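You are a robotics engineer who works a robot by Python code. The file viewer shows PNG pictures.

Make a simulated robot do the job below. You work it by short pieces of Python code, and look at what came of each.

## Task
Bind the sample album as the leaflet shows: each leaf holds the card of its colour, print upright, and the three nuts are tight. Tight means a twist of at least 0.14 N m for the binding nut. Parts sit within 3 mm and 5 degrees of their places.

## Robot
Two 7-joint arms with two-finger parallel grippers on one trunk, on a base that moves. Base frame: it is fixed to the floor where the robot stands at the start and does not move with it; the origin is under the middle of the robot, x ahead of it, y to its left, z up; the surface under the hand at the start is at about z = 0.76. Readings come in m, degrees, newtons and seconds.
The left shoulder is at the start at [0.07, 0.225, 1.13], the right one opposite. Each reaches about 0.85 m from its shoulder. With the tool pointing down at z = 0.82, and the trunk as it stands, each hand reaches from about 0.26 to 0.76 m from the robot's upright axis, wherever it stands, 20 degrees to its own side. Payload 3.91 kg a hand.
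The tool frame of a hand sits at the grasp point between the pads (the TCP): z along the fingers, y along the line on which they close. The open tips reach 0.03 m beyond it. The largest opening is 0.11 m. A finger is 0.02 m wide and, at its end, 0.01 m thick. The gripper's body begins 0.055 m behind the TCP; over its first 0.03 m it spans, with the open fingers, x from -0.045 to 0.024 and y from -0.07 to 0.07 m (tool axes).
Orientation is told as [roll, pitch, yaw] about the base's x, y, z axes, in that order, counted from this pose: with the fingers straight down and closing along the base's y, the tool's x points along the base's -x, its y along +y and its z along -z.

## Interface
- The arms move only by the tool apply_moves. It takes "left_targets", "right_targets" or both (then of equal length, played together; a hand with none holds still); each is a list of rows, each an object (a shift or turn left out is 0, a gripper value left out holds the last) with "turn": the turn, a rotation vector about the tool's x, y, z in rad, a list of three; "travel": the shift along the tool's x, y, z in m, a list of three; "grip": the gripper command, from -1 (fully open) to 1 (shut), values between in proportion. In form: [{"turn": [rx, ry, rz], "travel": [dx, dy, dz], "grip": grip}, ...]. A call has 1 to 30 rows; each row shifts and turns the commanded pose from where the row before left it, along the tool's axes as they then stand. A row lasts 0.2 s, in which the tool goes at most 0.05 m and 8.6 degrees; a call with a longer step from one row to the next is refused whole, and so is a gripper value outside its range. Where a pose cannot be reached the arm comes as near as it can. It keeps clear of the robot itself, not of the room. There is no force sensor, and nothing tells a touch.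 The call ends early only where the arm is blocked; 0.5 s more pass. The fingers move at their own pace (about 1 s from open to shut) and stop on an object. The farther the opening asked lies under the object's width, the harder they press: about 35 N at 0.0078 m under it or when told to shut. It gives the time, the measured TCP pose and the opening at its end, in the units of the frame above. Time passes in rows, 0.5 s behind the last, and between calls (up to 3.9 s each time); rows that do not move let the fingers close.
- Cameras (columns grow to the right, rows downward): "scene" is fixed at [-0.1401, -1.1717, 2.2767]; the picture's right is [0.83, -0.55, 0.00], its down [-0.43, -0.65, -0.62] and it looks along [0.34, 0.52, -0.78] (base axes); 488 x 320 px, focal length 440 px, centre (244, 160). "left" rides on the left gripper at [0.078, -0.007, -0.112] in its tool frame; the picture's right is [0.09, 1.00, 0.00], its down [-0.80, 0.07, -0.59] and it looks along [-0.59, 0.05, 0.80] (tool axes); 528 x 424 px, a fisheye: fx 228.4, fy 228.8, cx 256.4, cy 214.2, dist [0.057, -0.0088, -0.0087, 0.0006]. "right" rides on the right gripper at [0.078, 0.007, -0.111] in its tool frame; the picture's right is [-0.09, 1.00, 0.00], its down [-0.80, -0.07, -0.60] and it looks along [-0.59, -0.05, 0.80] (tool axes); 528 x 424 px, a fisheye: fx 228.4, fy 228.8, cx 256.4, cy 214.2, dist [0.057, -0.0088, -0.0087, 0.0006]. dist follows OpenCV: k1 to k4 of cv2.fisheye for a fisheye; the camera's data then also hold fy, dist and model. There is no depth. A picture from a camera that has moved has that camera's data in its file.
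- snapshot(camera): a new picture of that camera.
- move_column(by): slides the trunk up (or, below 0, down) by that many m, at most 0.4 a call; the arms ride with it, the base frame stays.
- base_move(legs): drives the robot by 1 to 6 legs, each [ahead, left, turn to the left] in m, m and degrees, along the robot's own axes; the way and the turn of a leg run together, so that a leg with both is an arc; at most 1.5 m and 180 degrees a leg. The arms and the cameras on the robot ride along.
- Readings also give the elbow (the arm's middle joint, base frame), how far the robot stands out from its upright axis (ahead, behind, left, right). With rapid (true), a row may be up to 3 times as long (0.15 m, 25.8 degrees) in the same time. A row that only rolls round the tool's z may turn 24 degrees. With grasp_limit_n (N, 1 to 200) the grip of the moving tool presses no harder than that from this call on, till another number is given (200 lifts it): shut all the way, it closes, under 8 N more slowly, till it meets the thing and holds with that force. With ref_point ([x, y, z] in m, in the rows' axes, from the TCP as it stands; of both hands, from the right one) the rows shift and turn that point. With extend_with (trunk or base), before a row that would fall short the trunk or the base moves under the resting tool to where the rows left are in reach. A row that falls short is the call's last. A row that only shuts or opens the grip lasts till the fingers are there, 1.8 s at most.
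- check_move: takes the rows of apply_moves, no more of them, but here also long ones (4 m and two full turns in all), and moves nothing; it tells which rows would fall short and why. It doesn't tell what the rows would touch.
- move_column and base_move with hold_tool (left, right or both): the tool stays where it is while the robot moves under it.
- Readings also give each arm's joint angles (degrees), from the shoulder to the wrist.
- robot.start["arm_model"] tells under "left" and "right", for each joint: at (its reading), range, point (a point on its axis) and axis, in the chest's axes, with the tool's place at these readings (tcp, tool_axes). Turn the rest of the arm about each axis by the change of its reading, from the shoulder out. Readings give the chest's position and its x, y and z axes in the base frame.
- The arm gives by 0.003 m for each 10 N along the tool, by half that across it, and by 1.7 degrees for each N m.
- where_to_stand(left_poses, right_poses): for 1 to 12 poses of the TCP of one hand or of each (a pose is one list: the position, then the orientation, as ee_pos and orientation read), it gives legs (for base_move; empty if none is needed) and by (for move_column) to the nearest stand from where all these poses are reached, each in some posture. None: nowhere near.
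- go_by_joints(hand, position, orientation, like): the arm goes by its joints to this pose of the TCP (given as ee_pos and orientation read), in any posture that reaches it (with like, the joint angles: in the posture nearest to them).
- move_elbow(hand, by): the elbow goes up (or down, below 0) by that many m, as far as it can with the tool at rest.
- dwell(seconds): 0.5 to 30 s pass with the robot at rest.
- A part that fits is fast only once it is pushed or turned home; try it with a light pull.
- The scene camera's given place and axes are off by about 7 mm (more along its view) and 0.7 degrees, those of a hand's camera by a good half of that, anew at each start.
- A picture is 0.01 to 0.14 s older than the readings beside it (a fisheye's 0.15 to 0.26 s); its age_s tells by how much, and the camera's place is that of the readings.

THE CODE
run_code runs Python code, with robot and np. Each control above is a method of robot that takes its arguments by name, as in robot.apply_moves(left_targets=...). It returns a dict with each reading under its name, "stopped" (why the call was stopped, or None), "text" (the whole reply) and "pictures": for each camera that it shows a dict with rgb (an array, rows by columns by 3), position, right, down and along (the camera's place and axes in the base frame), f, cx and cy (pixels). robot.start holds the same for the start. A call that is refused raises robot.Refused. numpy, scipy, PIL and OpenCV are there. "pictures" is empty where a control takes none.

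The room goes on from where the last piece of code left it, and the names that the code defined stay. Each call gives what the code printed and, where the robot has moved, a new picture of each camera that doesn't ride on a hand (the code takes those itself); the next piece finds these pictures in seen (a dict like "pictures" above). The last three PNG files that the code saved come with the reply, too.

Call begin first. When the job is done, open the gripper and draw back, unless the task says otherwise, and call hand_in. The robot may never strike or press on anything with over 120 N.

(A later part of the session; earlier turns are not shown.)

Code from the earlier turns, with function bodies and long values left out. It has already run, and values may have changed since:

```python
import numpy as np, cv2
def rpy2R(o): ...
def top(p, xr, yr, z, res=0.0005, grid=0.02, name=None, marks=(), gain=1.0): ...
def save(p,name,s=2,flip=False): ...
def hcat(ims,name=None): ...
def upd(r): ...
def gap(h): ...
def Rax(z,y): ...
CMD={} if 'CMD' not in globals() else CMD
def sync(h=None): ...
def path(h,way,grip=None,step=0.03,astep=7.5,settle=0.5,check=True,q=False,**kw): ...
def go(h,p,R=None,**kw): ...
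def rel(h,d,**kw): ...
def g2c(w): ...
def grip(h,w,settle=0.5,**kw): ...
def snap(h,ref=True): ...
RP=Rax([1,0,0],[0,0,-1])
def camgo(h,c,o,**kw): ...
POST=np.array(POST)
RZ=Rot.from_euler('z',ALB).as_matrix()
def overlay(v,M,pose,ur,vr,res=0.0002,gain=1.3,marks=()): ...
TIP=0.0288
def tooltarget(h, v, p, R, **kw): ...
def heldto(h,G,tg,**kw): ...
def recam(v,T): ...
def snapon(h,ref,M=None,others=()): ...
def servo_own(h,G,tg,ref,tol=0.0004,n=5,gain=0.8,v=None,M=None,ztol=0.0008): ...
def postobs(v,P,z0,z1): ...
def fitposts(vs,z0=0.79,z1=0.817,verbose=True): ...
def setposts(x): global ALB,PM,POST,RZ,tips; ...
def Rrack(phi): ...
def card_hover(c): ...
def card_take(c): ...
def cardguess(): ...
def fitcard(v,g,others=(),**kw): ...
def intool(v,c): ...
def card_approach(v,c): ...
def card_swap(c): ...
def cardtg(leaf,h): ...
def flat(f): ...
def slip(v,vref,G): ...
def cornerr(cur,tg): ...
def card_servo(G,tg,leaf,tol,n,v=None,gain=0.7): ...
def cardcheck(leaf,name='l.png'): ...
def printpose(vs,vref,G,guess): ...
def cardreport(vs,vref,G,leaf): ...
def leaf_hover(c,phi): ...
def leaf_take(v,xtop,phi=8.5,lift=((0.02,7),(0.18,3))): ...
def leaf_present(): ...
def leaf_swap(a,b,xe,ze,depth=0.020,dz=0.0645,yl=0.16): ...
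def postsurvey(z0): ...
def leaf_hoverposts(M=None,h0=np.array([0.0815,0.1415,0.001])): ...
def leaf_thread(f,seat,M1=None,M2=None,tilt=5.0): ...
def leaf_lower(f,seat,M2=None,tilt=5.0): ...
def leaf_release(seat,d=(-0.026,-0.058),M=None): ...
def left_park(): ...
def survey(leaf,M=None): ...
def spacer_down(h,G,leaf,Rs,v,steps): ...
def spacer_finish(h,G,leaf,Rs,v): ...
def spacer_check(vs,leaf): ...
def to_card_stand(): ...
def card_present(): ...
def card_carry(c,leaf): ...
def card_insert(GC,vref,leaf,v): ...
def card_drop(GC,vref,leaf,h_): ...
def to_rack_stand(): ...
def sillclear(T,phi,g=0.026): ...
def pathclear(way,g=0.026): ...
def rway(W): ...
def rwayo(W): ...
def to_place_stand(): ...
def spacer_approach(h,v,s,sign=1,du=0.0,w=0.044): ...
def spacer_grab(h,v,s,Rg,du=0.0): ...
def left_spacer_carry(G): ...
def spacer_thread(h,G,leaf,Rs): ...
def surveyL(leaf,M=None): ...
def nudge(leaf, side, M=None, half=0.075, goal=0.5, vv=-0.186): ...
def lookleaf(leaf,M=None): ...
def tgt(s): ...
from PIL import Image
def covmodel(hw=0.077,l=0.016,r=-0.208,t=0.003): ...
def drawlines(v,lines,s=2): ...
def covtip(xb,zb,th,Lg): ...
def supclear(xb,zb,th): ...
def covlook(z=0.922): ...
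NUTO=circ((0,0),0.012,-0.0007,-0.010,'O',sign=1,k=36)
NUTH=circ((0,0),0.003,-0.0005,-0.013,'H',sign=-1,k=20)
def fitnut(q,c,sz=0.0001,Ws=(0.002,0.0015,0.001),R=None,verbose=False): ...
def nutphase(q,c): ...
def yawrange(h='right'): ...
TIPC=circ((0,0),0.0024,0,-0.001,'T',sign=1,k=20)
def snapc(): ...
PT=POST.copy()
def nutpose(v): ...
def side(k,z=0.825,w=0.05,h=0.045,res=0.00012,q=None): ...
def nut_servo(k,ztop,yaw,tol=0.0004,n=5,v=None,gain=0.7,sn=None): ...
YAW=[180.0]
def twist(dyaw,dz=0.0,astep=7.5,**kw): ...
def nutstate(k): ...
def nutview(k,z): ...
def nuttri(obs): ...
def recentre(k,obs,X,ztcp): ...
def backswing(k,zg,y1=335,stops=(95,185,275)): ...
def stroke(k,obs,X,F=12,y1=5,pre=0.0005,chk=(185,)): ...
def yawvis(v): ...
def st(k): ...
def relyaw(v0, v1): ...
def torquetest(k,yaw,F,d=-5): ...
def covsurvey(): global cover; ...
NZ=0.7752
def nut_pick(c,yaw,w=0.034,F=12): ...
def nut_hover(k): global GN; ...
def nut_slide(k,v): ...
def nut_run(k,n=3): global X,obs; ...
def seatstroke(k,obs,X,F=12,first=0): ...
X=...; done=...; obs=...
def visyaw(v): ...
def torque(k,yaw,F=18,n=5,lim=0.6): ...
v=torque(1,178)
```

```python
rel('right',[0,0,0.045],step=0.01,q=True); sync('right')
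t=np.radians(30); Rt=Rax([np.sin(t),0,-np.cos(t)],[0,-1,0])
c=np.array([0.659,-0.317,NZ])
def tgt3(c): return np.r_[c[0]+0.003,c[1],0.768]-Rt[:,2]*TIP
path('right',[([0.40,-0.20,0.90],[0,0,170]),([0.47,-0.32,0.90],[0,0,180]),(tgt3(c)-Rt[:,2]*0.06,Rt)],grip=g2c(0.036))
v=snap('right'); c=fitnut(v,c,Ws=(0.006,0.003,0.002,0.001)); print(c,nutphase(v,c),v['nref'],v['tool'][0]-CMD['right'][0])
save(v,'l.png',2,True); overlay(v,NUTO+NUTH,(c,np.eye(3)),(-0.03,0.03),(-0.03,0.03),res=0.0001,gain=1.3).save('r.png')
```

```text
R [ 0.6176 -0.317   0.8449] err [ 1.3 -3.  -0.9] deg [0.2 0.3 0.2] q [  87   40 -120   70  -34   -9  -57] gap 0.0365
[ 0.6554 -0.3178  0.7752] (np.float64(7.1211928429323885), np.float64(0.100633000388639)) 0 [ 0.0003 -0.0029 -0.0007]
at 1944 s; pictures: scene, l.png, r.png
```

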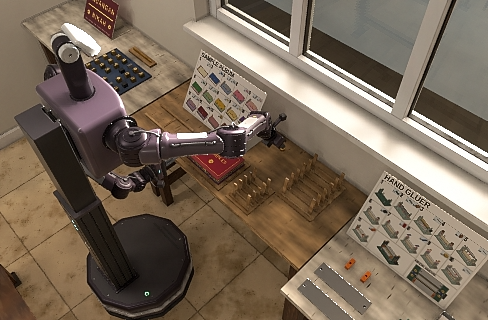

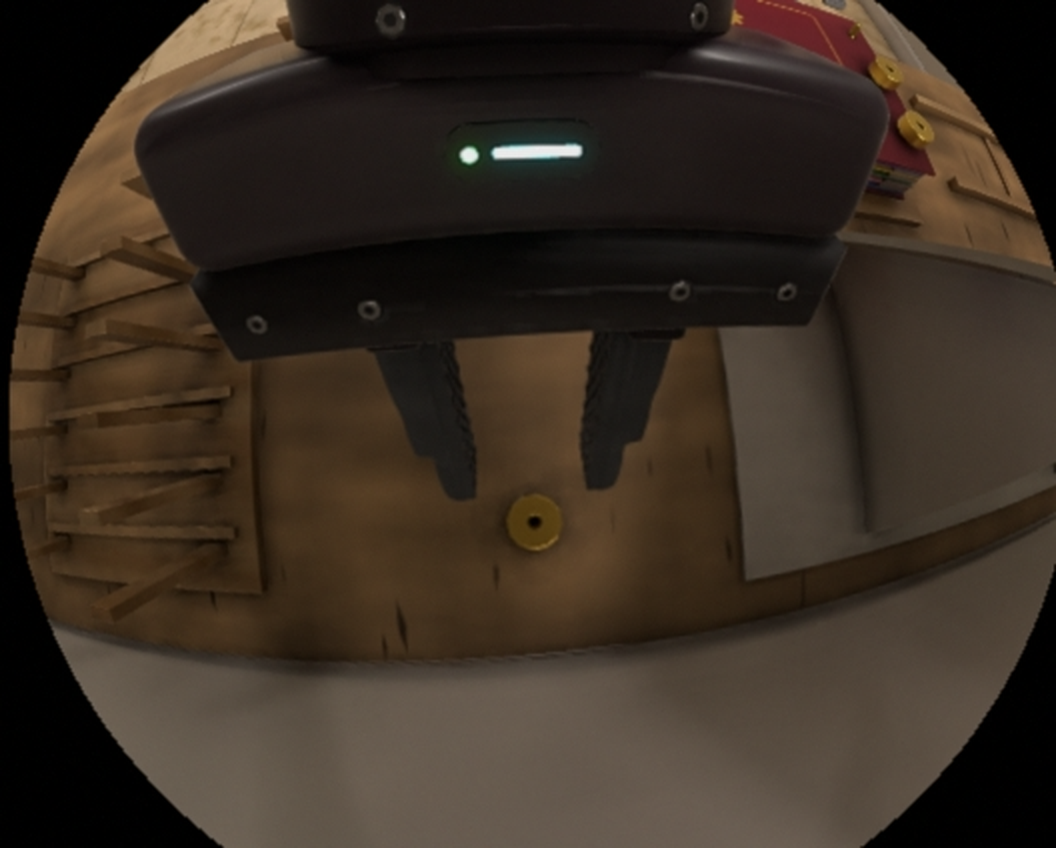

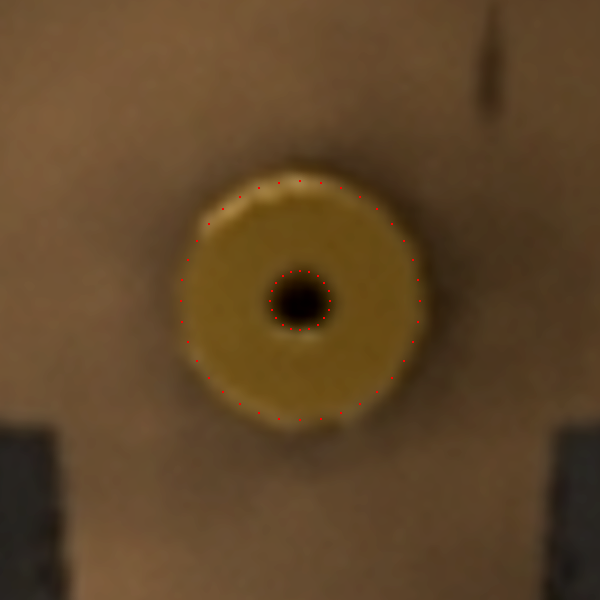

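```python
for dz in (0.02,0.0):
    tooltarget('right',v,tgt3(c)-Rt[:,2]*dz,Rt,step=0.008,q=True); v=snap('right'); c=fitnut(v,c); print(np.round((v['tool'][0]-tgt3(c))*1000,2))
grip('right',0.0,grasp_limit_n=12); upd(robot.dwell(seconds=0.5))
z0=snap('right')['tool'][0][2]
assert 0.021<gap('right')<0.026
rel('right',[0,0,0.004],step=0.002,q=True); rel('right',[-0.13,-0.02,0],step=0.012,q=True)
v=snap('right'); print(v['tool'][0],z0,v['gap']); rel('right',[0,0,z0+0.0003-v['tool'][0][2]],step=0.002,q=True,check=False)
grip('right',0.036); rel('right',[-0.01,0,0.035],step=0.01,q=True)
c=c+[-0.13,-0.02,0]
go('right',np.r_[c[:2],0.84],[0,0,180])
v=snap('right'); c=fitnut(v,c,Ws=(0.006,0.003,0.002,0.001)); print(c,nutphase(v,c))
save(v,'l.png',2,True); overlay(v,NUTO+NUTH,(c,np.eye(3)),(-0.03,0.03),(-0.03,0.03),res=0.0001,gain=1.3).save('r.png')
```

```text
[-10.05   2.05  16.  ]
[-0.39 -0.65 -0.26]
grip right 0.0 -> 0.0244 err [ 0.8 -2.  -1.7] [0.5 0.1 0.2]
[ 0.5293 -0.3359  0.8004] 0.7932932295468954 0.0244
grip right 0.036 -> 0.036 err [15.4  0.3  6.6] [0.1 2.  0.2]
R [ 0.526  -0.3391  0.84  ] err [ 0.3  0.4 -3. ] deg [0.4 0.2 0.1] q [  90   36 -120   64  -62   13  -59] gap 0.036
[ 0.5242 -0.3405  0.7752] (np.float64(11.433820968161132), np.float64(0.06346346587222194))
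at 1960 s; pictures: scene, l.png, r.png
```

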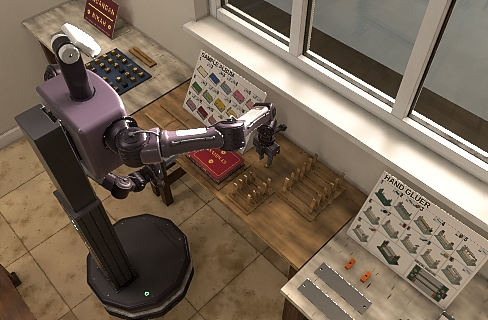

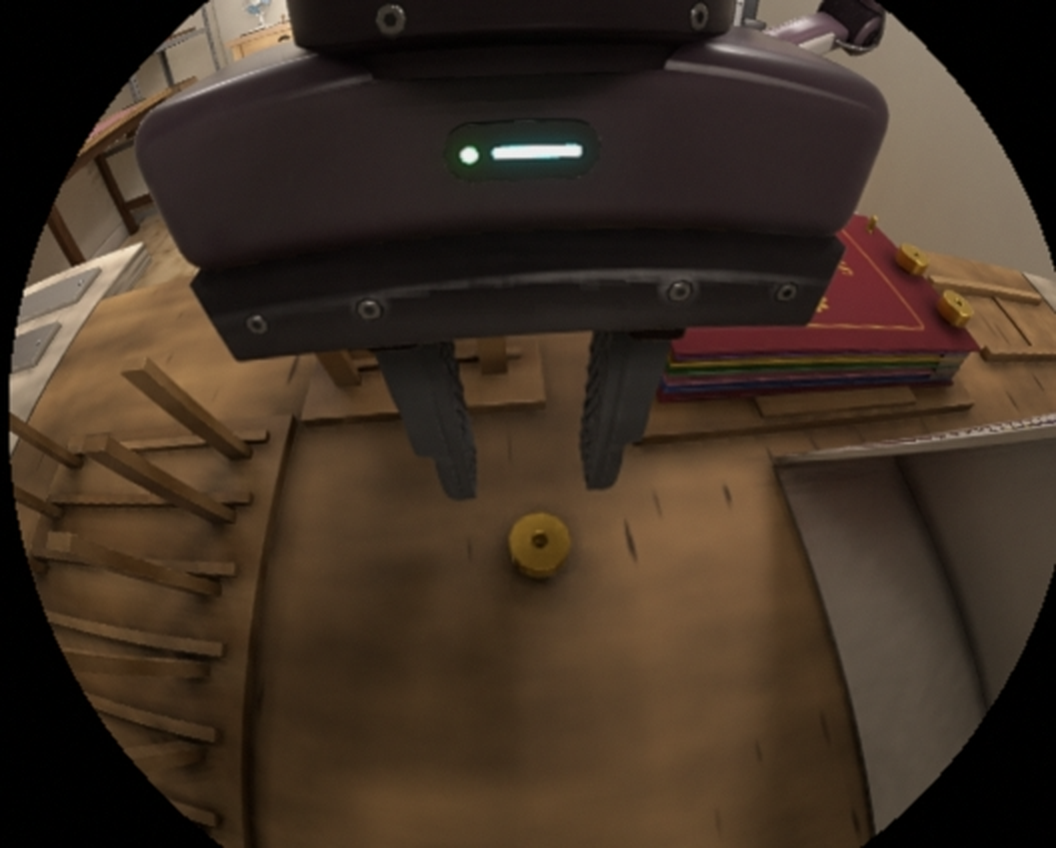

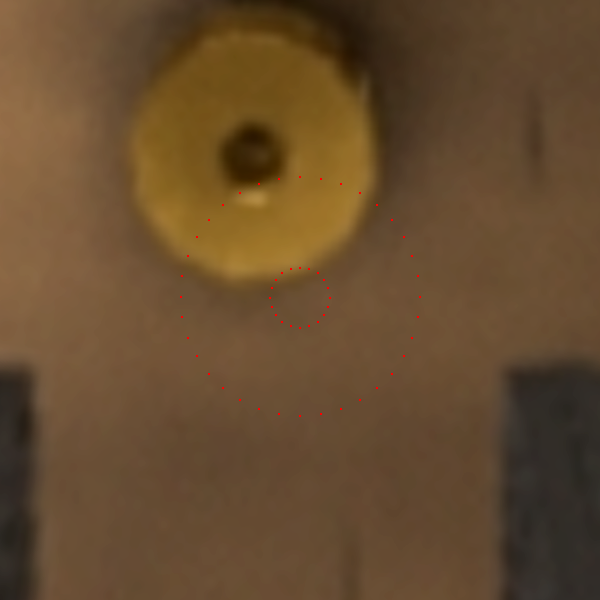

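```python
c=fitnut(v,c+[0.0145,0.0048,0],Ws=(0.004,0.002,0.001)); print(c); c3=c
go('right',[0.47,-0.36,0.93],[0,0,180]); v=snap('right'); save(v,'l.png',2,True)
top(v,(0.30,0.60),(-0.50,-0.26),0.768,0.0004,0.02,'t.png',gain=1.3)
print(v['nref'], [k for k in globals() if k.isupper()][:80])
```

```text
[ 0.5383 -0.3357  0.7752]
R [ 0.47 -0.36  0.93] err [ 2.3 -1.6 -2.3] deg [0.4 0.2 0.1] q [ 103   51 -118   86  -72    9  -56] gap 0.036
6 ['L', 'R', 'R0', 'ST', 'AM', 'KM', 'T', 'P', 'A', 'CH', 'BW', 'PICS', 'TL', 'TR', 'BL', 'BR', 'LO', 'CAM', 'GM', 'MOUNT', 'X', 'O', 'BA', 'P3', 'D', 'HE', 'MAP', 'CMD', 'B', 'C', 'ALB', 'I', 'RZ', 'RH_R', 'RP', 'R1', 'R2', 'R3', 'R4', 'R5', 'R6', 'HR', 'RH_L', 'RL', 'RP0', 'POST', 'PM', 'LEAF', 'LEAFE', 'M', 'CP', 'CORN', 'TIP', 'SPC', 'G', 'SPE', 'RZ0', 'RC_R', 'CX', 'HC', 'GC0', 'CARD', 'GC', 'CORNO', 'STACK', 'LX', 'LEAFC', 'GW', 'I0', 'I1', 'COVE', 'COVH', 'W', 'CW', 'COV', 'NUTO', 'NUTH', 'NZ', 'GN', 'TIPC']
at 1962 s; pictures: scene, l.png, t.png
```

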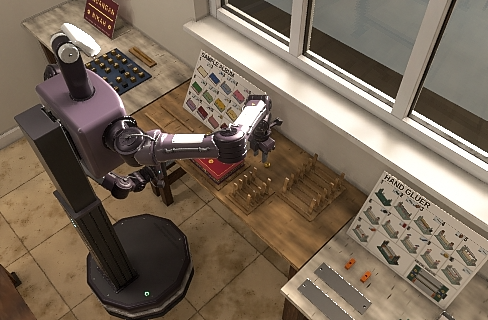

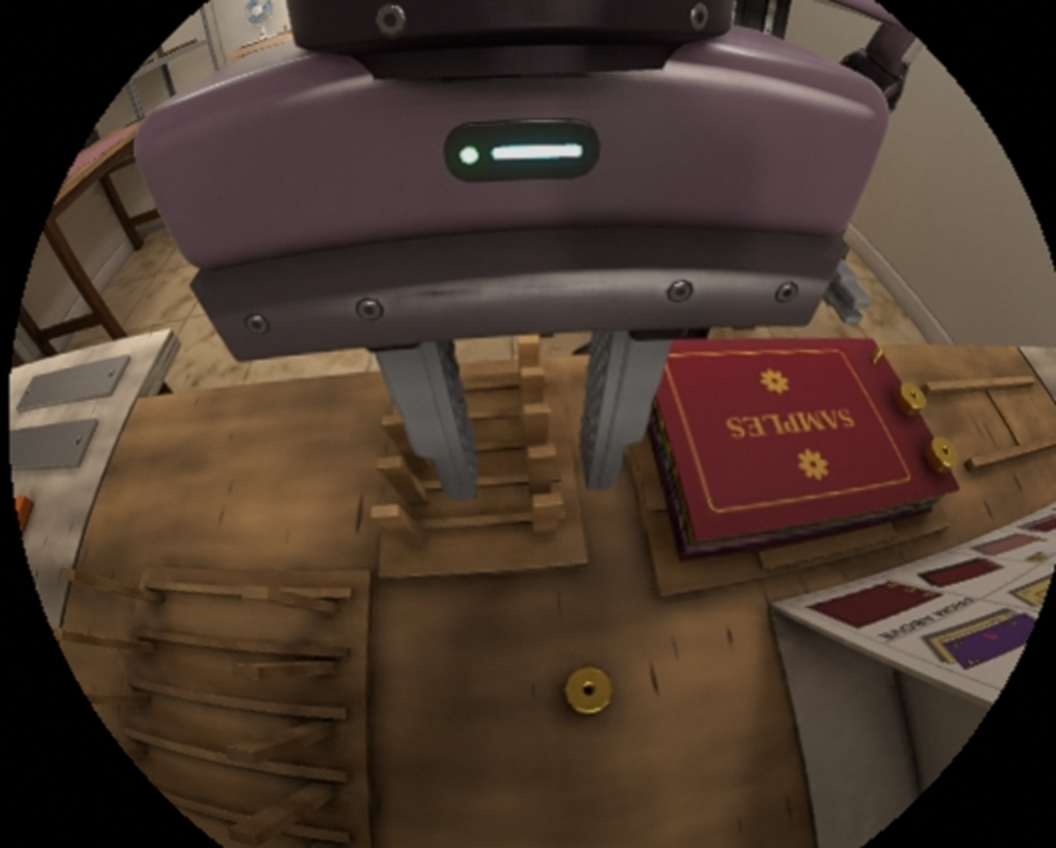

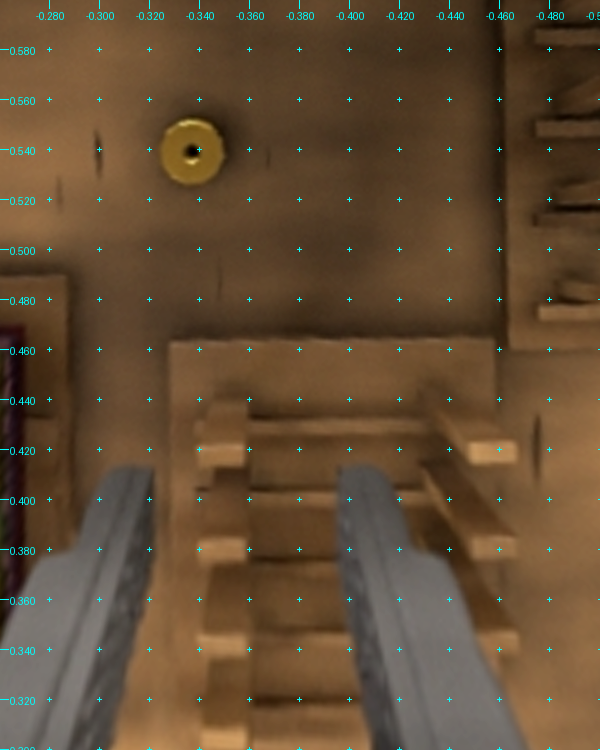

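```python
path('right',[([0.53,-0.34,0.90],[0,0,180]),(np.r_[c3[:2],0.84],[0,0,169])])
GN=nut_pick(c3,169)
path('right',[([0.53,-0.335,0.90],[0,0,165]),([0.42,-0.22,0.90],[0,0,120])],q=True)
vs=covsurvey()
k=2
o=[postobs(q,PT[k],0.811,0.819) for q in vs]; o=[x for x in o if x]
d=np.linalg.lstsq(np.array([x[0] for x in o]),np.array([x[1] for x in o]),rcond=None)[0]; print(k,len(o),np.round(d*1000,2)); PT[k]=PT[k]+d
hcat([overlay(q,TIPC,(np.r_[PT[k],0.8217],np.eye(3)),(-0.012,0.012),(-0.012,0.012),res=0.00008,gain=1.3) for q in vs],'l.png')
```

```text
R [ 0.5383 -0.3357  0.84  ] err [ 1.7 -0.5 -3.1] deg [ 0.2 -0.   0.1] q [  87   33 -117   58  -64   13  -51] gap 0.036
nut in tool [ 1.57  0.18 33.53]
nut in tool [ 0.09 -0.85 21.33]
nut in tool [-0.63 -0.17 18.35]
grip right 0.0 -> 0.0225 err [ 2.1 -2.5 -2.4] [0.3 0.2 0.1]
held [-1.21 -0.58 18.55] gap 0.0225
lifted [-1.21 -0.6  18.55] gap 0.0225
11 33 5   holes [ 2.3 -0.7] centre [ 1.5 -0.7] free [ 0.5 -0.7] z 0.8085 rot [ 0.04  0.16 -0.5 ]
2 1 [ 0.24 -0.06]
at 1985 s; pictures: scene, t.png, l.png
```

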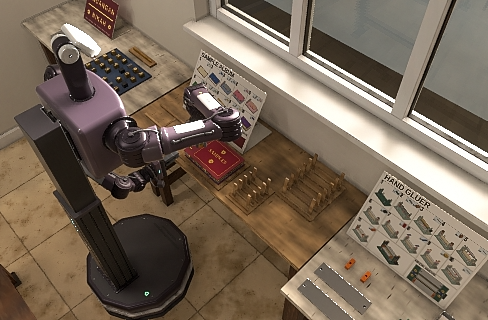

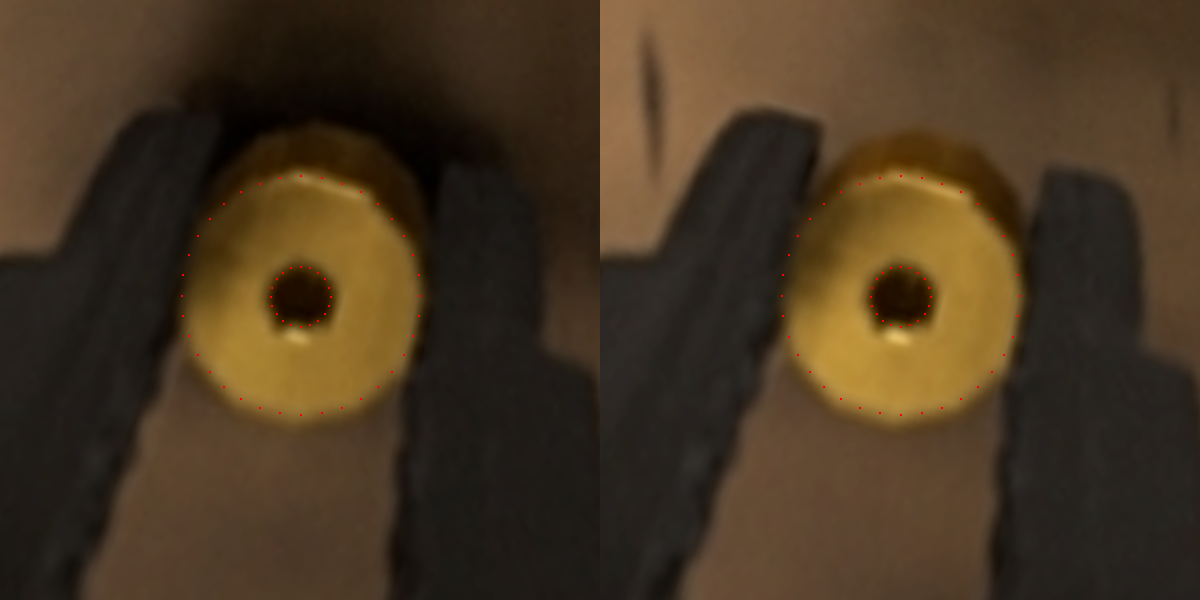

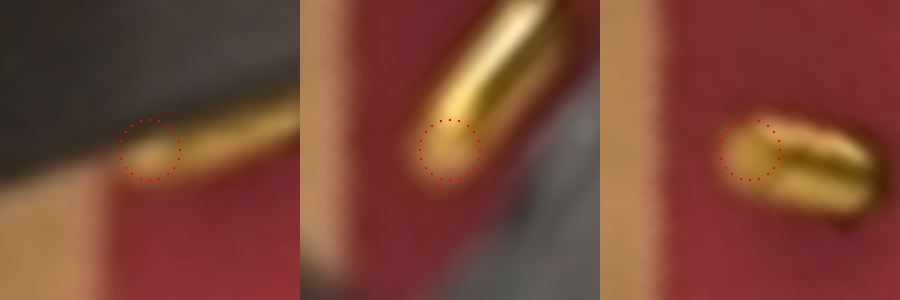

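```python
go('left',[0.235,-0.045,0.812],RZ@RP,q=True)
k=2
path('right',[(np.r_[PT[k][0],-0.09,0.885],[0,0,110]),(np.r_[PT[k],0.875],[0,0,180])]); YAW[0]=180.
print(yawrange())
v=snap('right'); c=fitnut(v,nutpose(v)); GN=v['tool'][1].T@(c-v['tool'][0]); print(np.round(GN*1000,2))
v=nut_servo(k,0.8377,180,v=v); side(k).save('r.png'); save(v,'l.png',2,True)
for j in (0,1):
    cc=fitnut(v,np.r_[PT[j],0.8238],Ws=(0.004,0.002,0.001)); print(j,np.round(cc,4),np.round(cc[:2]-(2-j)*0.052*np.array([1,0.004])-PT[2],4))
```

```text
R [ 0.3409 -0.0629  0.875 ] err [-0.3 -0.8 -2.5] deg [ 0.3  0.2 -0.1] q [  99   14 -122  106  -59    1    0] gap 0.0225
['right hand would fall short: row 24 (row 24: joint 5, 7 at its end (1 is at the shoulder); short by 0.003 m and 8.0 degrees; another posture of the arm reaches the last pose; with extend_with the robot looks for a place from which the rows are in reach)', 'every row is in reach']
[-1.89 -0.48 18.55]
 n 9 off [ 0.89  0.45 -0.15] tilt [-0.17  0.28] err [ 1.9 -0.8 -1.9]
 n 9 off [ 0.09 -0.41  0.78] tilt [-0.2   0.27] err [ 0.6 -0.3 -1.2]
 n 7 off [-0.02 -0.2   0.15] tilt [-0.21  0.3 ] err [ 0.8 -2.3 -0.6]
0 [ 0.4447 -0.0624  0.8238] [-0.0002  0.0001]
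1 [ 0.393  -0.0624  0.8238] [0.     0.0003]
at 1994 s; pictures: scene, r.png, l.png
```

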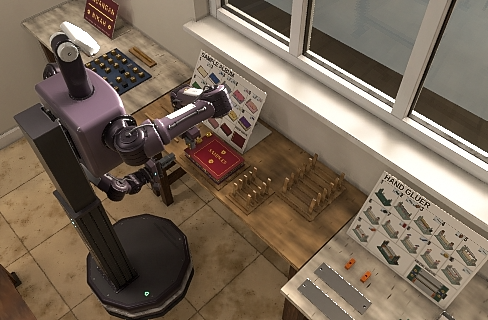

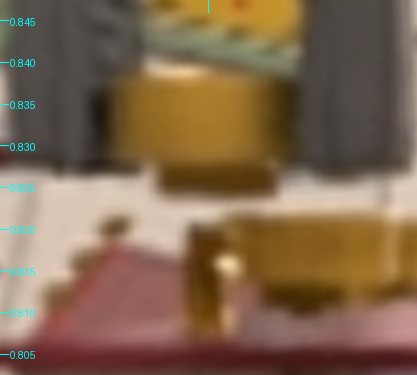

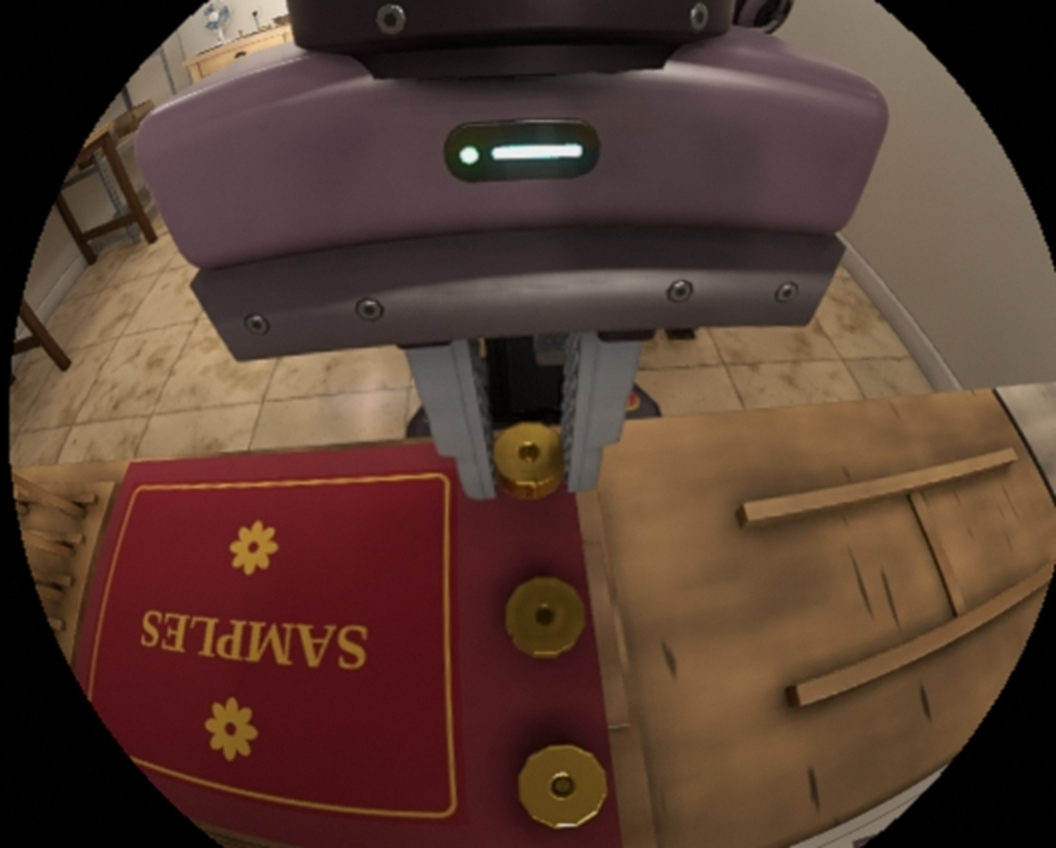

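```python
GN=np.array([-0.00135,-0.00048,0.0176]); PT[2]+=[0,0.0003]
v=nut_servo(2,0.8372,180,v=v,n=4)
v=nut_slide(2,v)
```

```text
n 6 off [-0.2   0.74 -1.78] tilt [-0.16  0.28] err [ 0.2  0.4 -2.5]
 n 7 off [-0.4   0.07  0.96] tilt [-0.2   0.27] err [ 0.5  0.  -2.1]
 n 6 off [-0.99 -0.12  0.85] tilt [-0.14  0.24] err [-0.5 -0.5 -0.6]
   z 0.8364 cmd 0.8544 in tool [-1.05 -0.61 17.6 ]
 n 7 off [-0.37 -0.09  0.7 ] tilt [-0.2   0.26] err [-0.5 -0.5  1.1]
   z 0.8342 cmd 0.8515 in tool [-0.85 -1.07 17.6 ]
 n 6 off [-0.59  0.33 -0.76] tilt [-0.41  0.35] err [-0.9 -0.  -0.7]
   z 0.8307 cmd 0.8489 in tool [-0.46 -0.56 17.59]
 n 5 off [-0.52  0.33 -0.21] tilt [-0.21  0.3 ] err [-0.7 -0.3 -0.7]
   z 0.8293 cmd 0.8476 in tool [-0.59 -0.52 17.6 ]
 n 5 off [-0.54  0.58 -0.2 ] tilt [-0.48  0.35] err [-0.9  0.2 -2.7]
   z 0.8276 cmd 0.8461 in tool [-0.6  -0.53 17.59]
 n 6 off [-0.36  0.59  1.37] tilt [-0.52  0.38] err [-1.1  0.5 -1.4]
   z 0.8276 cmd 0.8447 in tool [-0.58 -0.53 17.59]
at 2003 s; pictures: scene, r.png
```

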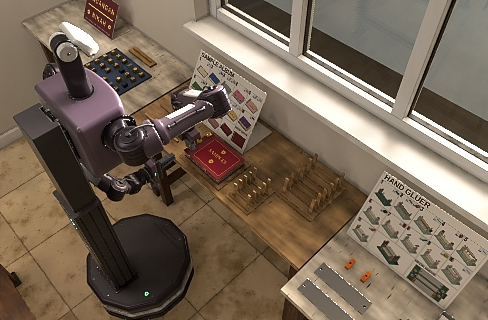

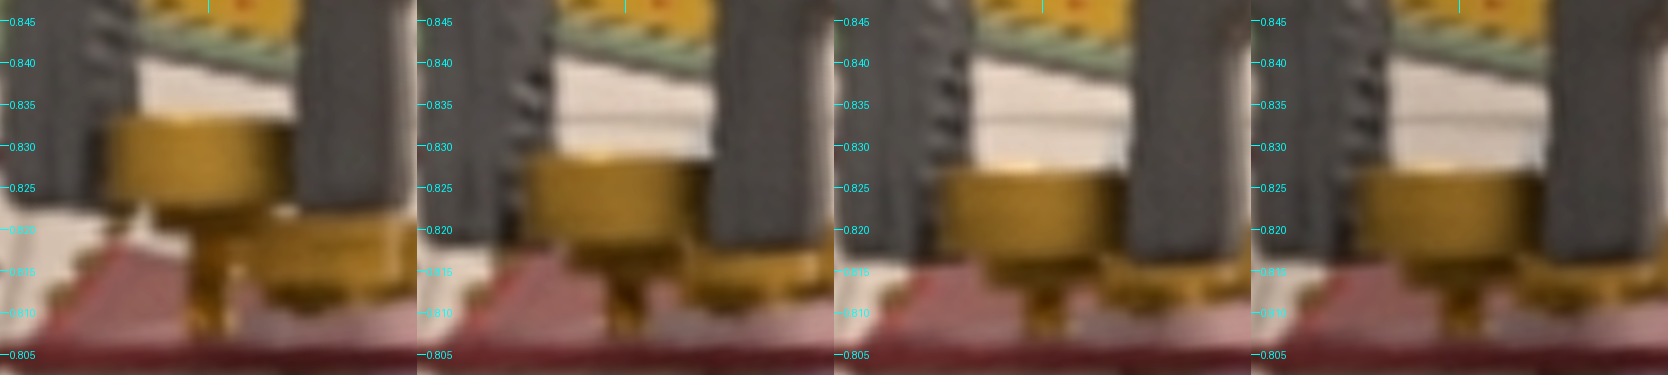

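```python
k=2; GN=np.array([-0.0005,-0.0005,0.0176])
for d in (-85,-80):
    twist(d,astep=6); nutstate(k)
obs,X,im=backswing(k,0.8272,y1=330,stops=(185,))
GN=np.array([0,-0.0005,0.0185])
for i in range(3):
    zg=stroke(k,obs,X,y1=15)
    z0=X[2]; obs,X,im=backswing(k,zg,y1=330,stops=(185,))
    if z0-X[2]<0.0001: print('no advance?'); break
im.save('r.png'); save(obs[-1][0],'l.png',2,True)
```

```text
yaw 95 n15 nut off [-0.27  0.98] z 0.8270 in tool [-1.87 -0.46 17.6 ] gap 0.0226 phase-yaw -10.1 (0.10) err [-3.3 -1.   0.2] [0.26 0.43 0.2 ]
yaw 15 n0 nut off [0.75 0.39] z 0.8261 in tool [-1.5  -0.42 17.59] gap 0.0228 phase-yaw -9.0 (0.11) err [-3.3  0.4 -1.4] [0.38 0.52 0.5 ]
grip right 0.033 -> 0.0329 err [ 0.2 -1.5 -1.8] [ 0.1  0.1 -0. ]
nut at [-0.48  0.03] top 0.8269 phase 7.8
grip right 0.0 -> 0.0227 err [-0.1 -0.6 -0.8] [ 0.3 -0.1 -0.1]
yaw 185 n5 nut off [-0.71  0.03] z 0.8259 in tool [-0.23 -0.51 18.49] gap 0.0228 phase-yaw 6.0 (0.12) err [-0.1 -0.8 -0.5] [ 0.28  0.23 -0.1 ]
yaw 15 n0 nut off [0.18 0.67] z 0.8251 in tool [-1.1  -0.38 18.5 ] gap 0.0228 phase-yaw 7.5 (0.15) err [-1.2  0.2 -0.8] [0.41 0.01 0.1 ]
grip right 0.033 -> 0.0329 err [-0.9 -1.4 -0.9] [0.4 0.  0.1]
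nut at [-0.61 -0.52] top 0.8260 phase 23.0
grip right 0.0 -> 0.0227 err [ 0.1 -1.2 -2.5] [ 0.   0.2 -0.1]
yaw 185 n5 nut off [-1.41  0.09] z 0.8250 in tool [-0.69 -0.67 18.5 ] gap 0.0227 phase-yaw -6.1 (0.11) err [ 0.6 -1.6 -1.9] [ 0.28  0.22 -0.2 ]
yaw 15 n0 nut off [0.78 0.16] z 0.8245 in tool [-0.96 -0.47 18.49] gap 0.0228 phase-yaw -7.2 (0.10) err [ 0.5 -1.3 -1.8] [ 0.14  0.24 -0.  ]
grip right 0.033 -> 0.0328 err [ 0.5 -1.6 -1. ] [ 0.2  0.4 -0. ]
nut at [-0.16  0.04] top 0.8252 phase 7.5
grip right 0.0 -> 0.0229 err [-0.3 -0.7 -0.7] [ 0.2  0.3 -0.2]
yaw 185 n4 nut off [-0.54  0.93] z 0.8240 in tool [-0.34 -0.63 18.5 ] gap 0.0229 phase-yaw 6.3 (0.11) err [-0.4 -0.6 -0.2] [0.2  0.02 0.  ]
yaw 15 n0 nut off [-0.01 -0.2 ] z 0.8245 in tool [-0.56 -0.35 18.5 ] gap 0.0229 phase-yaw 8.2 (0.13) err [-0.3 -1.5  0.6] [ 0.25 -0.14  0.3 ]
grip right 0.033 -> 0.0325 err [0.7 0.1 1.6] [ 0.2 -0.1  0.3]
nut at [-0.44  0.62] top 0.8252 phase 22.7
no advance?
at 2109 s; pictures: scene, r.png, l.png
```

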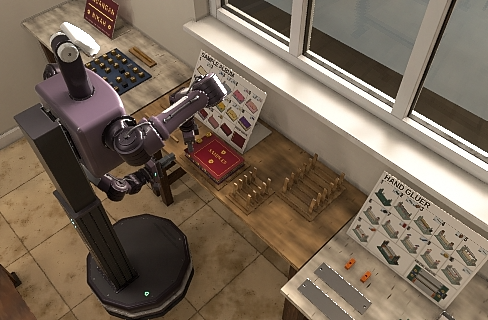

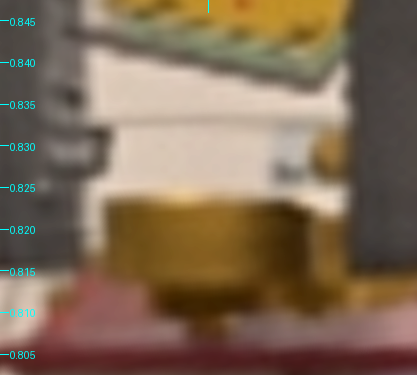

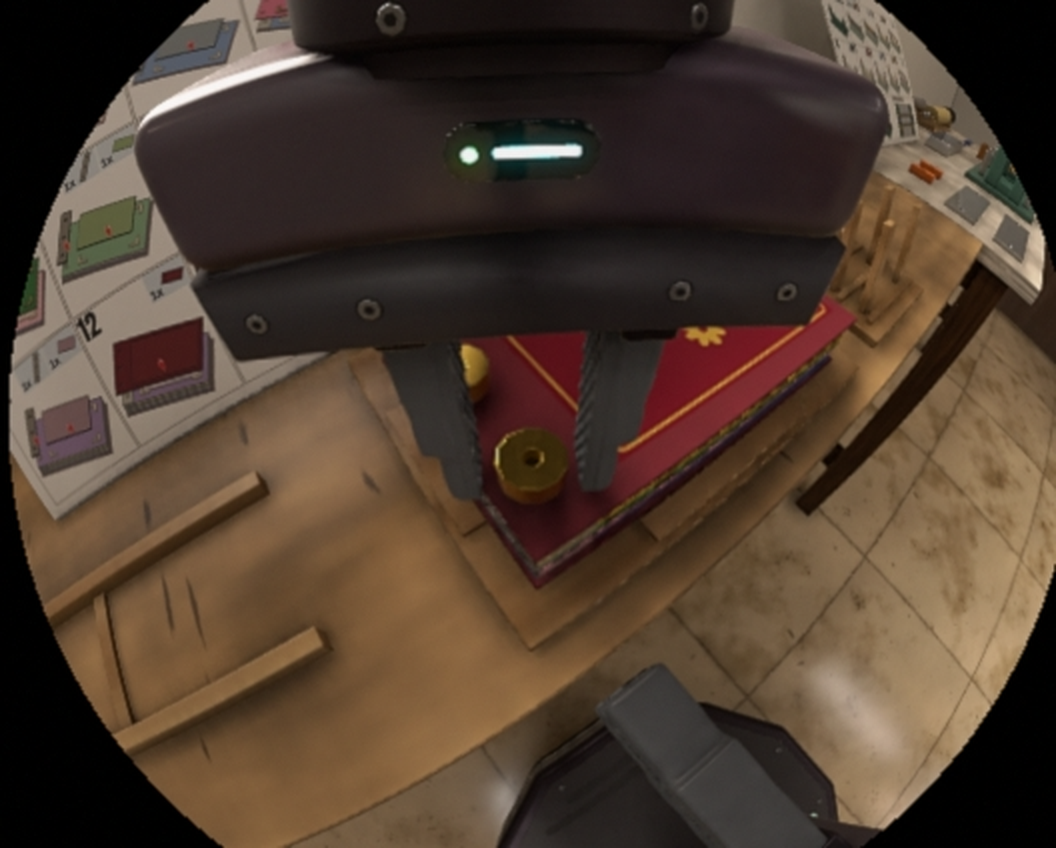

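```python
def seatstroke2(k,obs,X,F=12,first=0,y1=15):
    recentre(k,obs,X,X[2]+0.0183)
    grip('right',0.0,grasp_limit_n=F); upd(robot.dwell(seconds=0.5)); rel('right',[0,0,-0.0004],q=True,check=False)
    if first: twist(-first,-first/360*0.001)
    while YAW[0]>y1+1:
        d=max(-20,y1-YAW[0]); twist(d,d/360*0.001,astep=5); v,c=nutstate(k)
        if v['gap']>0.02335: print('slipping'); return True
    return False
done=seatstroke2(2,obs,X,first=235)
if not done:
    obs,X,im=backswing(2,0.8240,y1=240,stops=(105,195))
    done=seatstroke2(2,obs,X)
print(done,YAW)
v=snap('right'); save(v,'l.png',2,True); side(2).save('r.png')
```

```text
grip right 0.0 -> 0.0228 err [ 0.9 -1.3 -1.2] [ 0.2  0.1 -0. ]
yaw 75 n5 nut off [-0.98  0.24] z 0.8245 in tool [ 0.33 -0.38 18.5 ] gap 0.0228 phase-yaw -14.7 (0.02) err [-0.  -1.4  1.3] [0.15 0.17 0.  ]
yaw 55 n6 nut off [-1.16  0.65] z 0.8245 in tool [ 0.3  -0.33 18.5 ] gap 0.0228 phase-yaw -10.6 (0.09) err [-0.  -1.4  1.4] [0.28 0.05 0.2 ]
yaw 35 n4 nut off [-0.76  0.79] z 0.8241 in tool [ 0.21 -0.35 18.49] gap 0.0228 phase-yaw -7.3 (0.04) err [ 0.1 -1.5  1.3] [ 0.36  0.01 -0.1 ]
yaw 15 n0 nut off [-0.25 -0.66] z 0.8240 in tool [ 0.01 -0.55 18.49] gap 0.0228 phase-yaw -6.3 (0.13) err [-0.3 -1.7  1.3] [ 0.34 -0.11  0.2 ]
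grip right 0.033 -> 0.033 err [-0.7 -1.1  2.3] [0.2 0.5 0.1]
nut at [-0.32  0.22] top 0.8236 phase 8.9
grip right 0.0 -> 0.0228 err [-0.3 -1.2  2. ] [0.2 0.3 0.3]
yaw 220 n0 nut off [-1.53 -0.  ] z 0.8227 in tool [-0.44 -0.21 18.49] gap 0.0244 phase-yaw -8.3 (0.07) err [-0.2 -1.3  2. ] [0.15 0.13 0.  ]
slipping
True [220.0]
at 2145 s; pictures: scene, l.png, r.png
```

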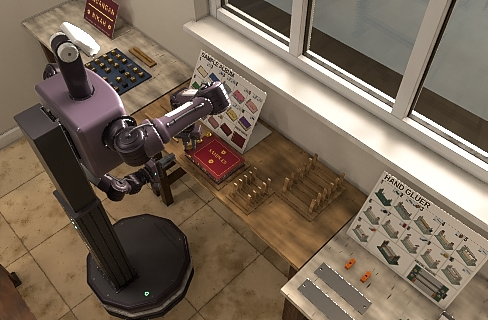

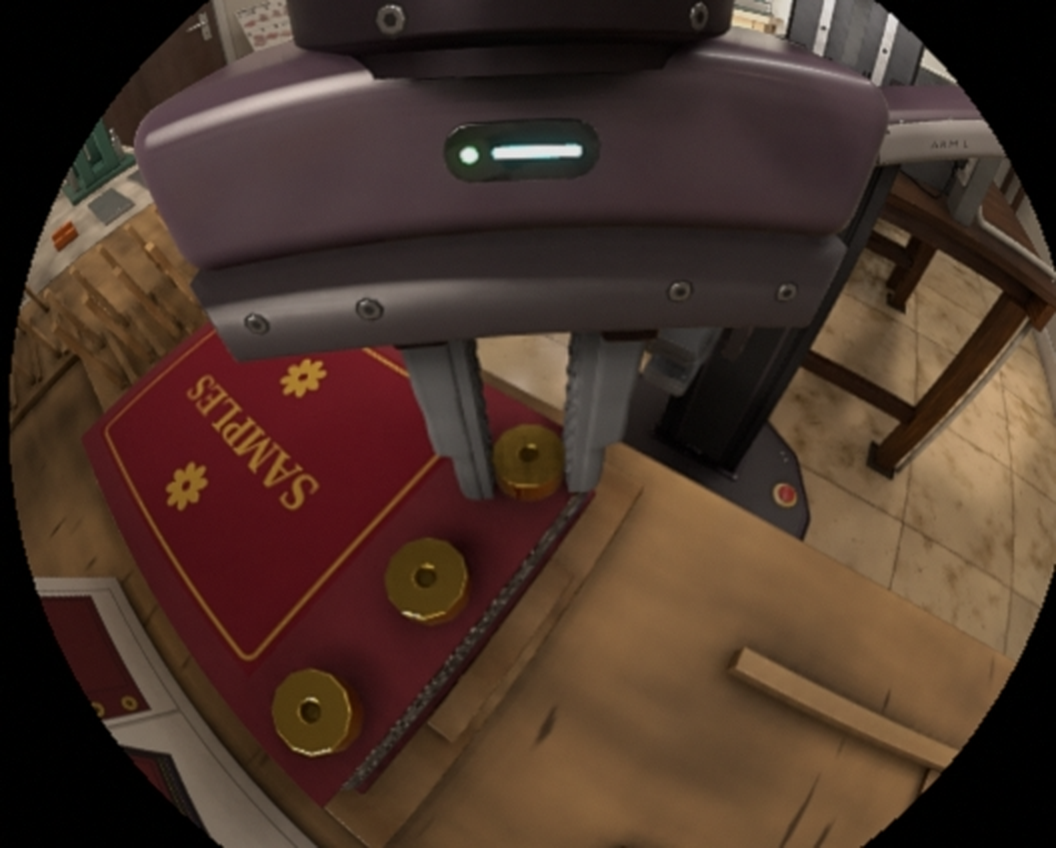

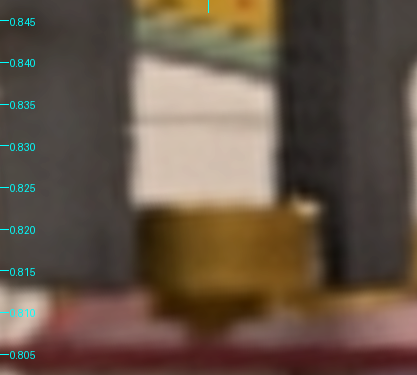

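```python
def torque(k,yaw,F=18,n=5,lim=0.6,nmin=2):
    grip('right',0.033); twist(yaw-YAW[0]); v=st(k); c=fitnut(v,np.r_[PT[k],X[2]],Ws=(0.003,0.002,0.001))
    d=c-v['tool'][0]-v['tool'][1]@np.array([0,-0.0005,0.0185]); rel('right',d,step=0.003,q=True,check=False)
    grip('right',0.0,grasp_limit_n=F); upd(robot.dwell(seconds=0.5)); v0=st(k); l0=visyaw(v0)
    for i in range(n):
        twist(-4,astep=2); v1=st(k); l1=visyaw(v1)
        if (i>=nmin and l1-l0>lim) or v1['gap']>0.0235: break
    grip('right',0.033); upd(robot.dwell(seconds=0.5)); v2=st(k); print('lag %.2f'%(l1-l0),'spring-back %.2f'%(l1-visyaw(v2)))
    try: print(relyaw(v1,v2))
    except Exception as e: print('ecc failed')
    return v2
X[2]=0.8238
v=torque(2,143)
```

```text
grip right 0.033 -> 0.033 err [ 0.5 -1.7  2.5] [0.2 0.2 0. ]
yaw 143 vis-cmd 0.08 n12 nut [-0.37 -0.12] gap 33.0 phase 3.5 (0.09) err [ 0.26  0.18 -0.  ]
grip right 0.0 -> 0.0226 err [ 0.4 -0.9  1.2] [0.2 0.5 0.2]
yaw 143 vis-cmd 0.21 n12 nut [-0.33  0.67] gap 22.6 phase 4.6 (0.09) err [0.22 0.46 0.2 ]
yaw 139 vis-cmd 0.35 n14 nut [0.03 0.55] gap 22.6 phase 28.2 (0.07) err [0.33 0.38 0.3 ]
yaw 135 vis-cmd 0.36 n13 nut [-0.12  0.73] gap 22.6 phase 25.1 (0.08) err [0.35 0.35 0.3 ]
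yaw 131 vis-cmd 0.34 n14 nut [0.02 0.87] gap 22.7 phase 22.3 (0.09) err [0.23 0.2  0.3 ]
yaw 127 vis-cmd 0.66 n15 nut [-0.09  1.09] gap 23.3 phase 21.6 (0.12) err [0.36 0.52 0.6 ]
yaw 123 vis-cmd 0.33 n18 nut [-0.14  0.9 ] gap 23.5 phase 20.6 (0.05) err [0.11 0.19 0.3 ]
grip right 0.033 -> 0.0327 err [-0.9 -2.5  2.1] [ 0.2  0.1 -0. ]
yaw 123 vis-cmd 0.03 n18 nut [-0.08  0.55] gap 32.7 phase 21.4 (0.09) err [ 0.17  0.11 -0.  ]
lag 0.13 spring-back 0.30
(np.float32(-0.2690615), 0.9992352499607711)
at 2162 s; pictures: scene
```

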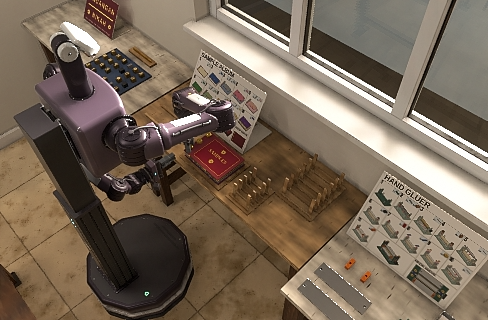

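```python
rel('right',[0,0,0.045],step=0.01,q=True); sync('right'); grip('right',0.11,grasp_limit_n=200)
go('right',[0.36,-0.07,0.885],[0,0,170],q=True)
pv=[snap('right')]
go('right',[0.33,-0.062,0.875],[0,0,180],q=True); pv.append(snap('right'))
for yw,p in [(135,[0.37,-0.03,0.875]),(90,[0.392,-0.01,0.875])]:
    go('right',p,[0,0,yw],q=True); pv.append(snap('right'))
for k in range(3):
    out=[]
    for q in pv:
        try:
            c=fitnut(q,np.r_[PT[k],0.8238],Ws=(0.003,0.002,0.001)); out.append('%.1f(%.2f)'%nutphase(q,c))
        except Exception as e: out.append('-')
    print(k,out)
save(pv[-1],'l.png',2,True)
vs=covsurvey()
```

```text
grip right 0.11 -> 0.1098 err [ 0.2 -0.5  0.1] [0.1 0.3 0.1]
0 ['27.8(0.14)', '29.2(0.09)', '28.0(0.12)', '27.6(0.12)']
1 ['24.0(0.16)', '24.3(0.15)', '22.5(0.11)', '24.1(0.13)']
2 ['23.5(0.13)', '22.7(0.13)', '23.8(0.09)', '24.1(0.11)']
11 32 5   holes [ 2.7 -0.6] centre [ 1.8 -0.6] free [ 0.8 -0.6] z 0.8084 rot [-0.04  0.23 -0.53]
at 2182 s; pictures: scene, l.png
```

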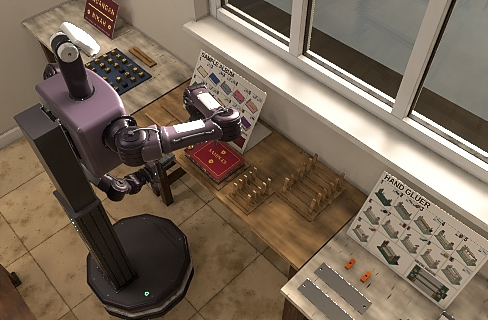

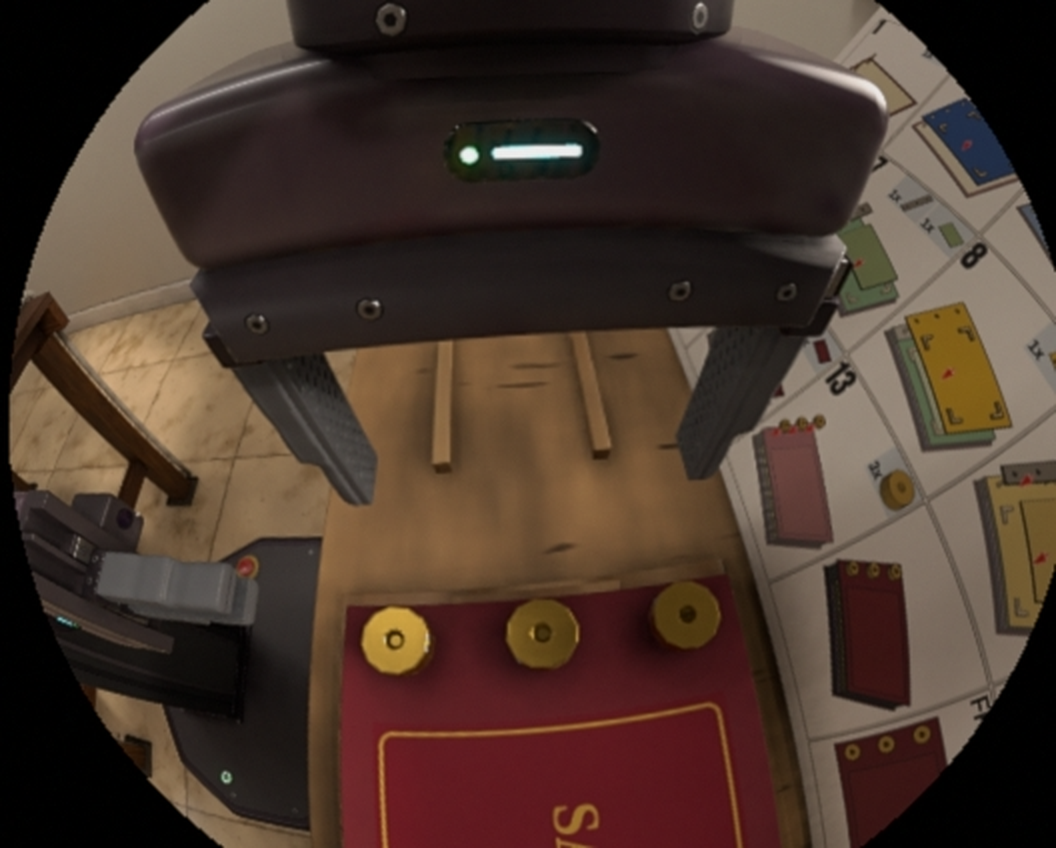

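```python
def trayviews():
    tv=[]
    for c,o in [([0.275,-0.16,0.99],[0,0,15]),([0.39,-0.31,0.99],[0,0,90]),([0.51,-0.16,0.99],[0,0,180]),([0.39,0.0,0.99],[0,0,270])]:
        if o[2]==270: go('right',[0.40,-0.10,0.89],[0,0,225],q=True)
        camgo('right',c,o,q=True); tv.append(snap('right')); print(tv[-1]['nref'],end=' ')
    return tv
grip('right',0.01)
tv=trayviews()
def strip(v,xr,yr):
    top(v,xr,yr,0.7746,0.0002,0.01,'t.png',gain=1.6); return Image.open('t.png').convert('RGB').copy()
a1=strip(tv[0],(0.295,0.335),(-0.29,-0.03)); a2=strip(tv[2],(0.45,0.49),(-0.29,-0.03))
Image.fromarray(np.vstack([np.array(a2),np.array(a1)])).save('l.png')
hcat([strip(tv[3],(0.30,0.49),(-0.065,-0.025)),strip(tv[1],(0.30,0.49),(-0.29,-0.25))],'r.png')
```

```text
grip right 0.01 -> 0.0099 err [ 1.2 -1.8  0.8] [ 0.1 -0.2 -0.1]
5 4 20 15
at 2197 s; pictures: scene, l.png, t.png, r.png
```

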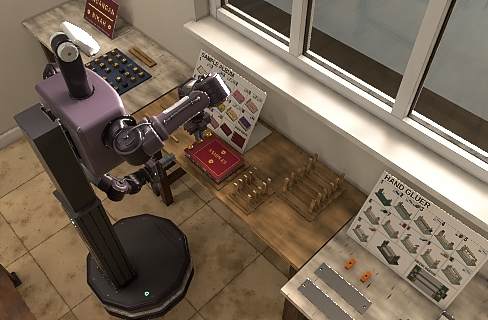

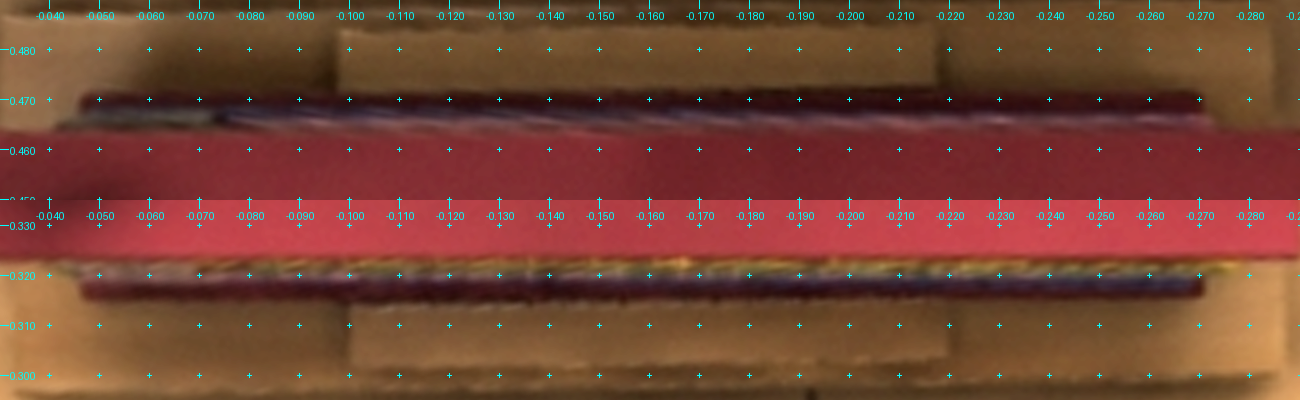

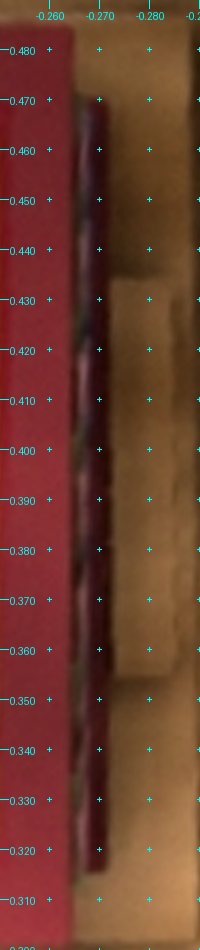

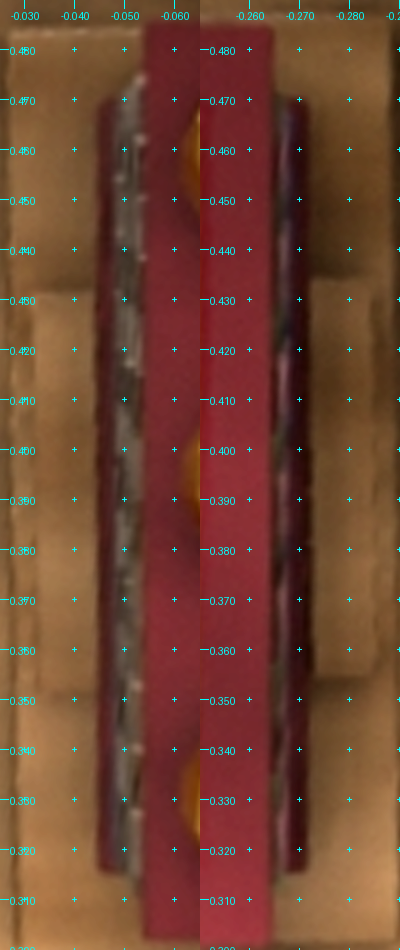

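```python
path('right',[([0.40,-0.08,0.89],[0,0,220]),([0.42,-0.07,0.89],[0,0,160]),([0.4725,-0.0625,0.885],[0,0,90])],grip=1,q=True); upd(robot.dwell(seconds=0.5))
def nutsxy():
    v=snap('right'); cs=[fitnut(v,np.r_[NP[k],0.8238],Ws=(0.003,0.002,0.001))[:2] for k in range(3)]
    print('n',v['nref'],'tool',np.round(v['tool'][0],4),'nuts',np.round((np.array(cs)-POST)*1000,1).tolist()); return v,np.array(cs)
NP=POST+[0.002,-0.0004]
v,cs=nutsxy(); R=rpy2R([0,0,90])
p=np.r_[cs[0]+[0.0123+0.0108+0.004,0],0.8135+TIP]
tooltarget('right',v,p+[0,0,0.014],R,step=0.008,q=True); v,cs=nutsxy()
tooltarget('right',v,p,R,step=0.004,q=True); v,cs0=nutsxy()
save(v,'l.png',2,True)
```

```text
n 11 tool [ 0.473  -0.0645  0.8863] nuts [[2.3, -0.8], [1.8, -0.2], [1.7, 0.1]]
n 10 tool [ 0.472  -0.0633  0.8557] nuts [[2.3, -0.8], [1.9, -0.1], [1.8, 0.4]]
n 8 tool [ 0.4723 -0.0601  0.8424] nuts [[2.1, -0.6], [1.8, -0.1], [1.6, 0.3]]
at 2207 s; pictures: scene, l.png
```

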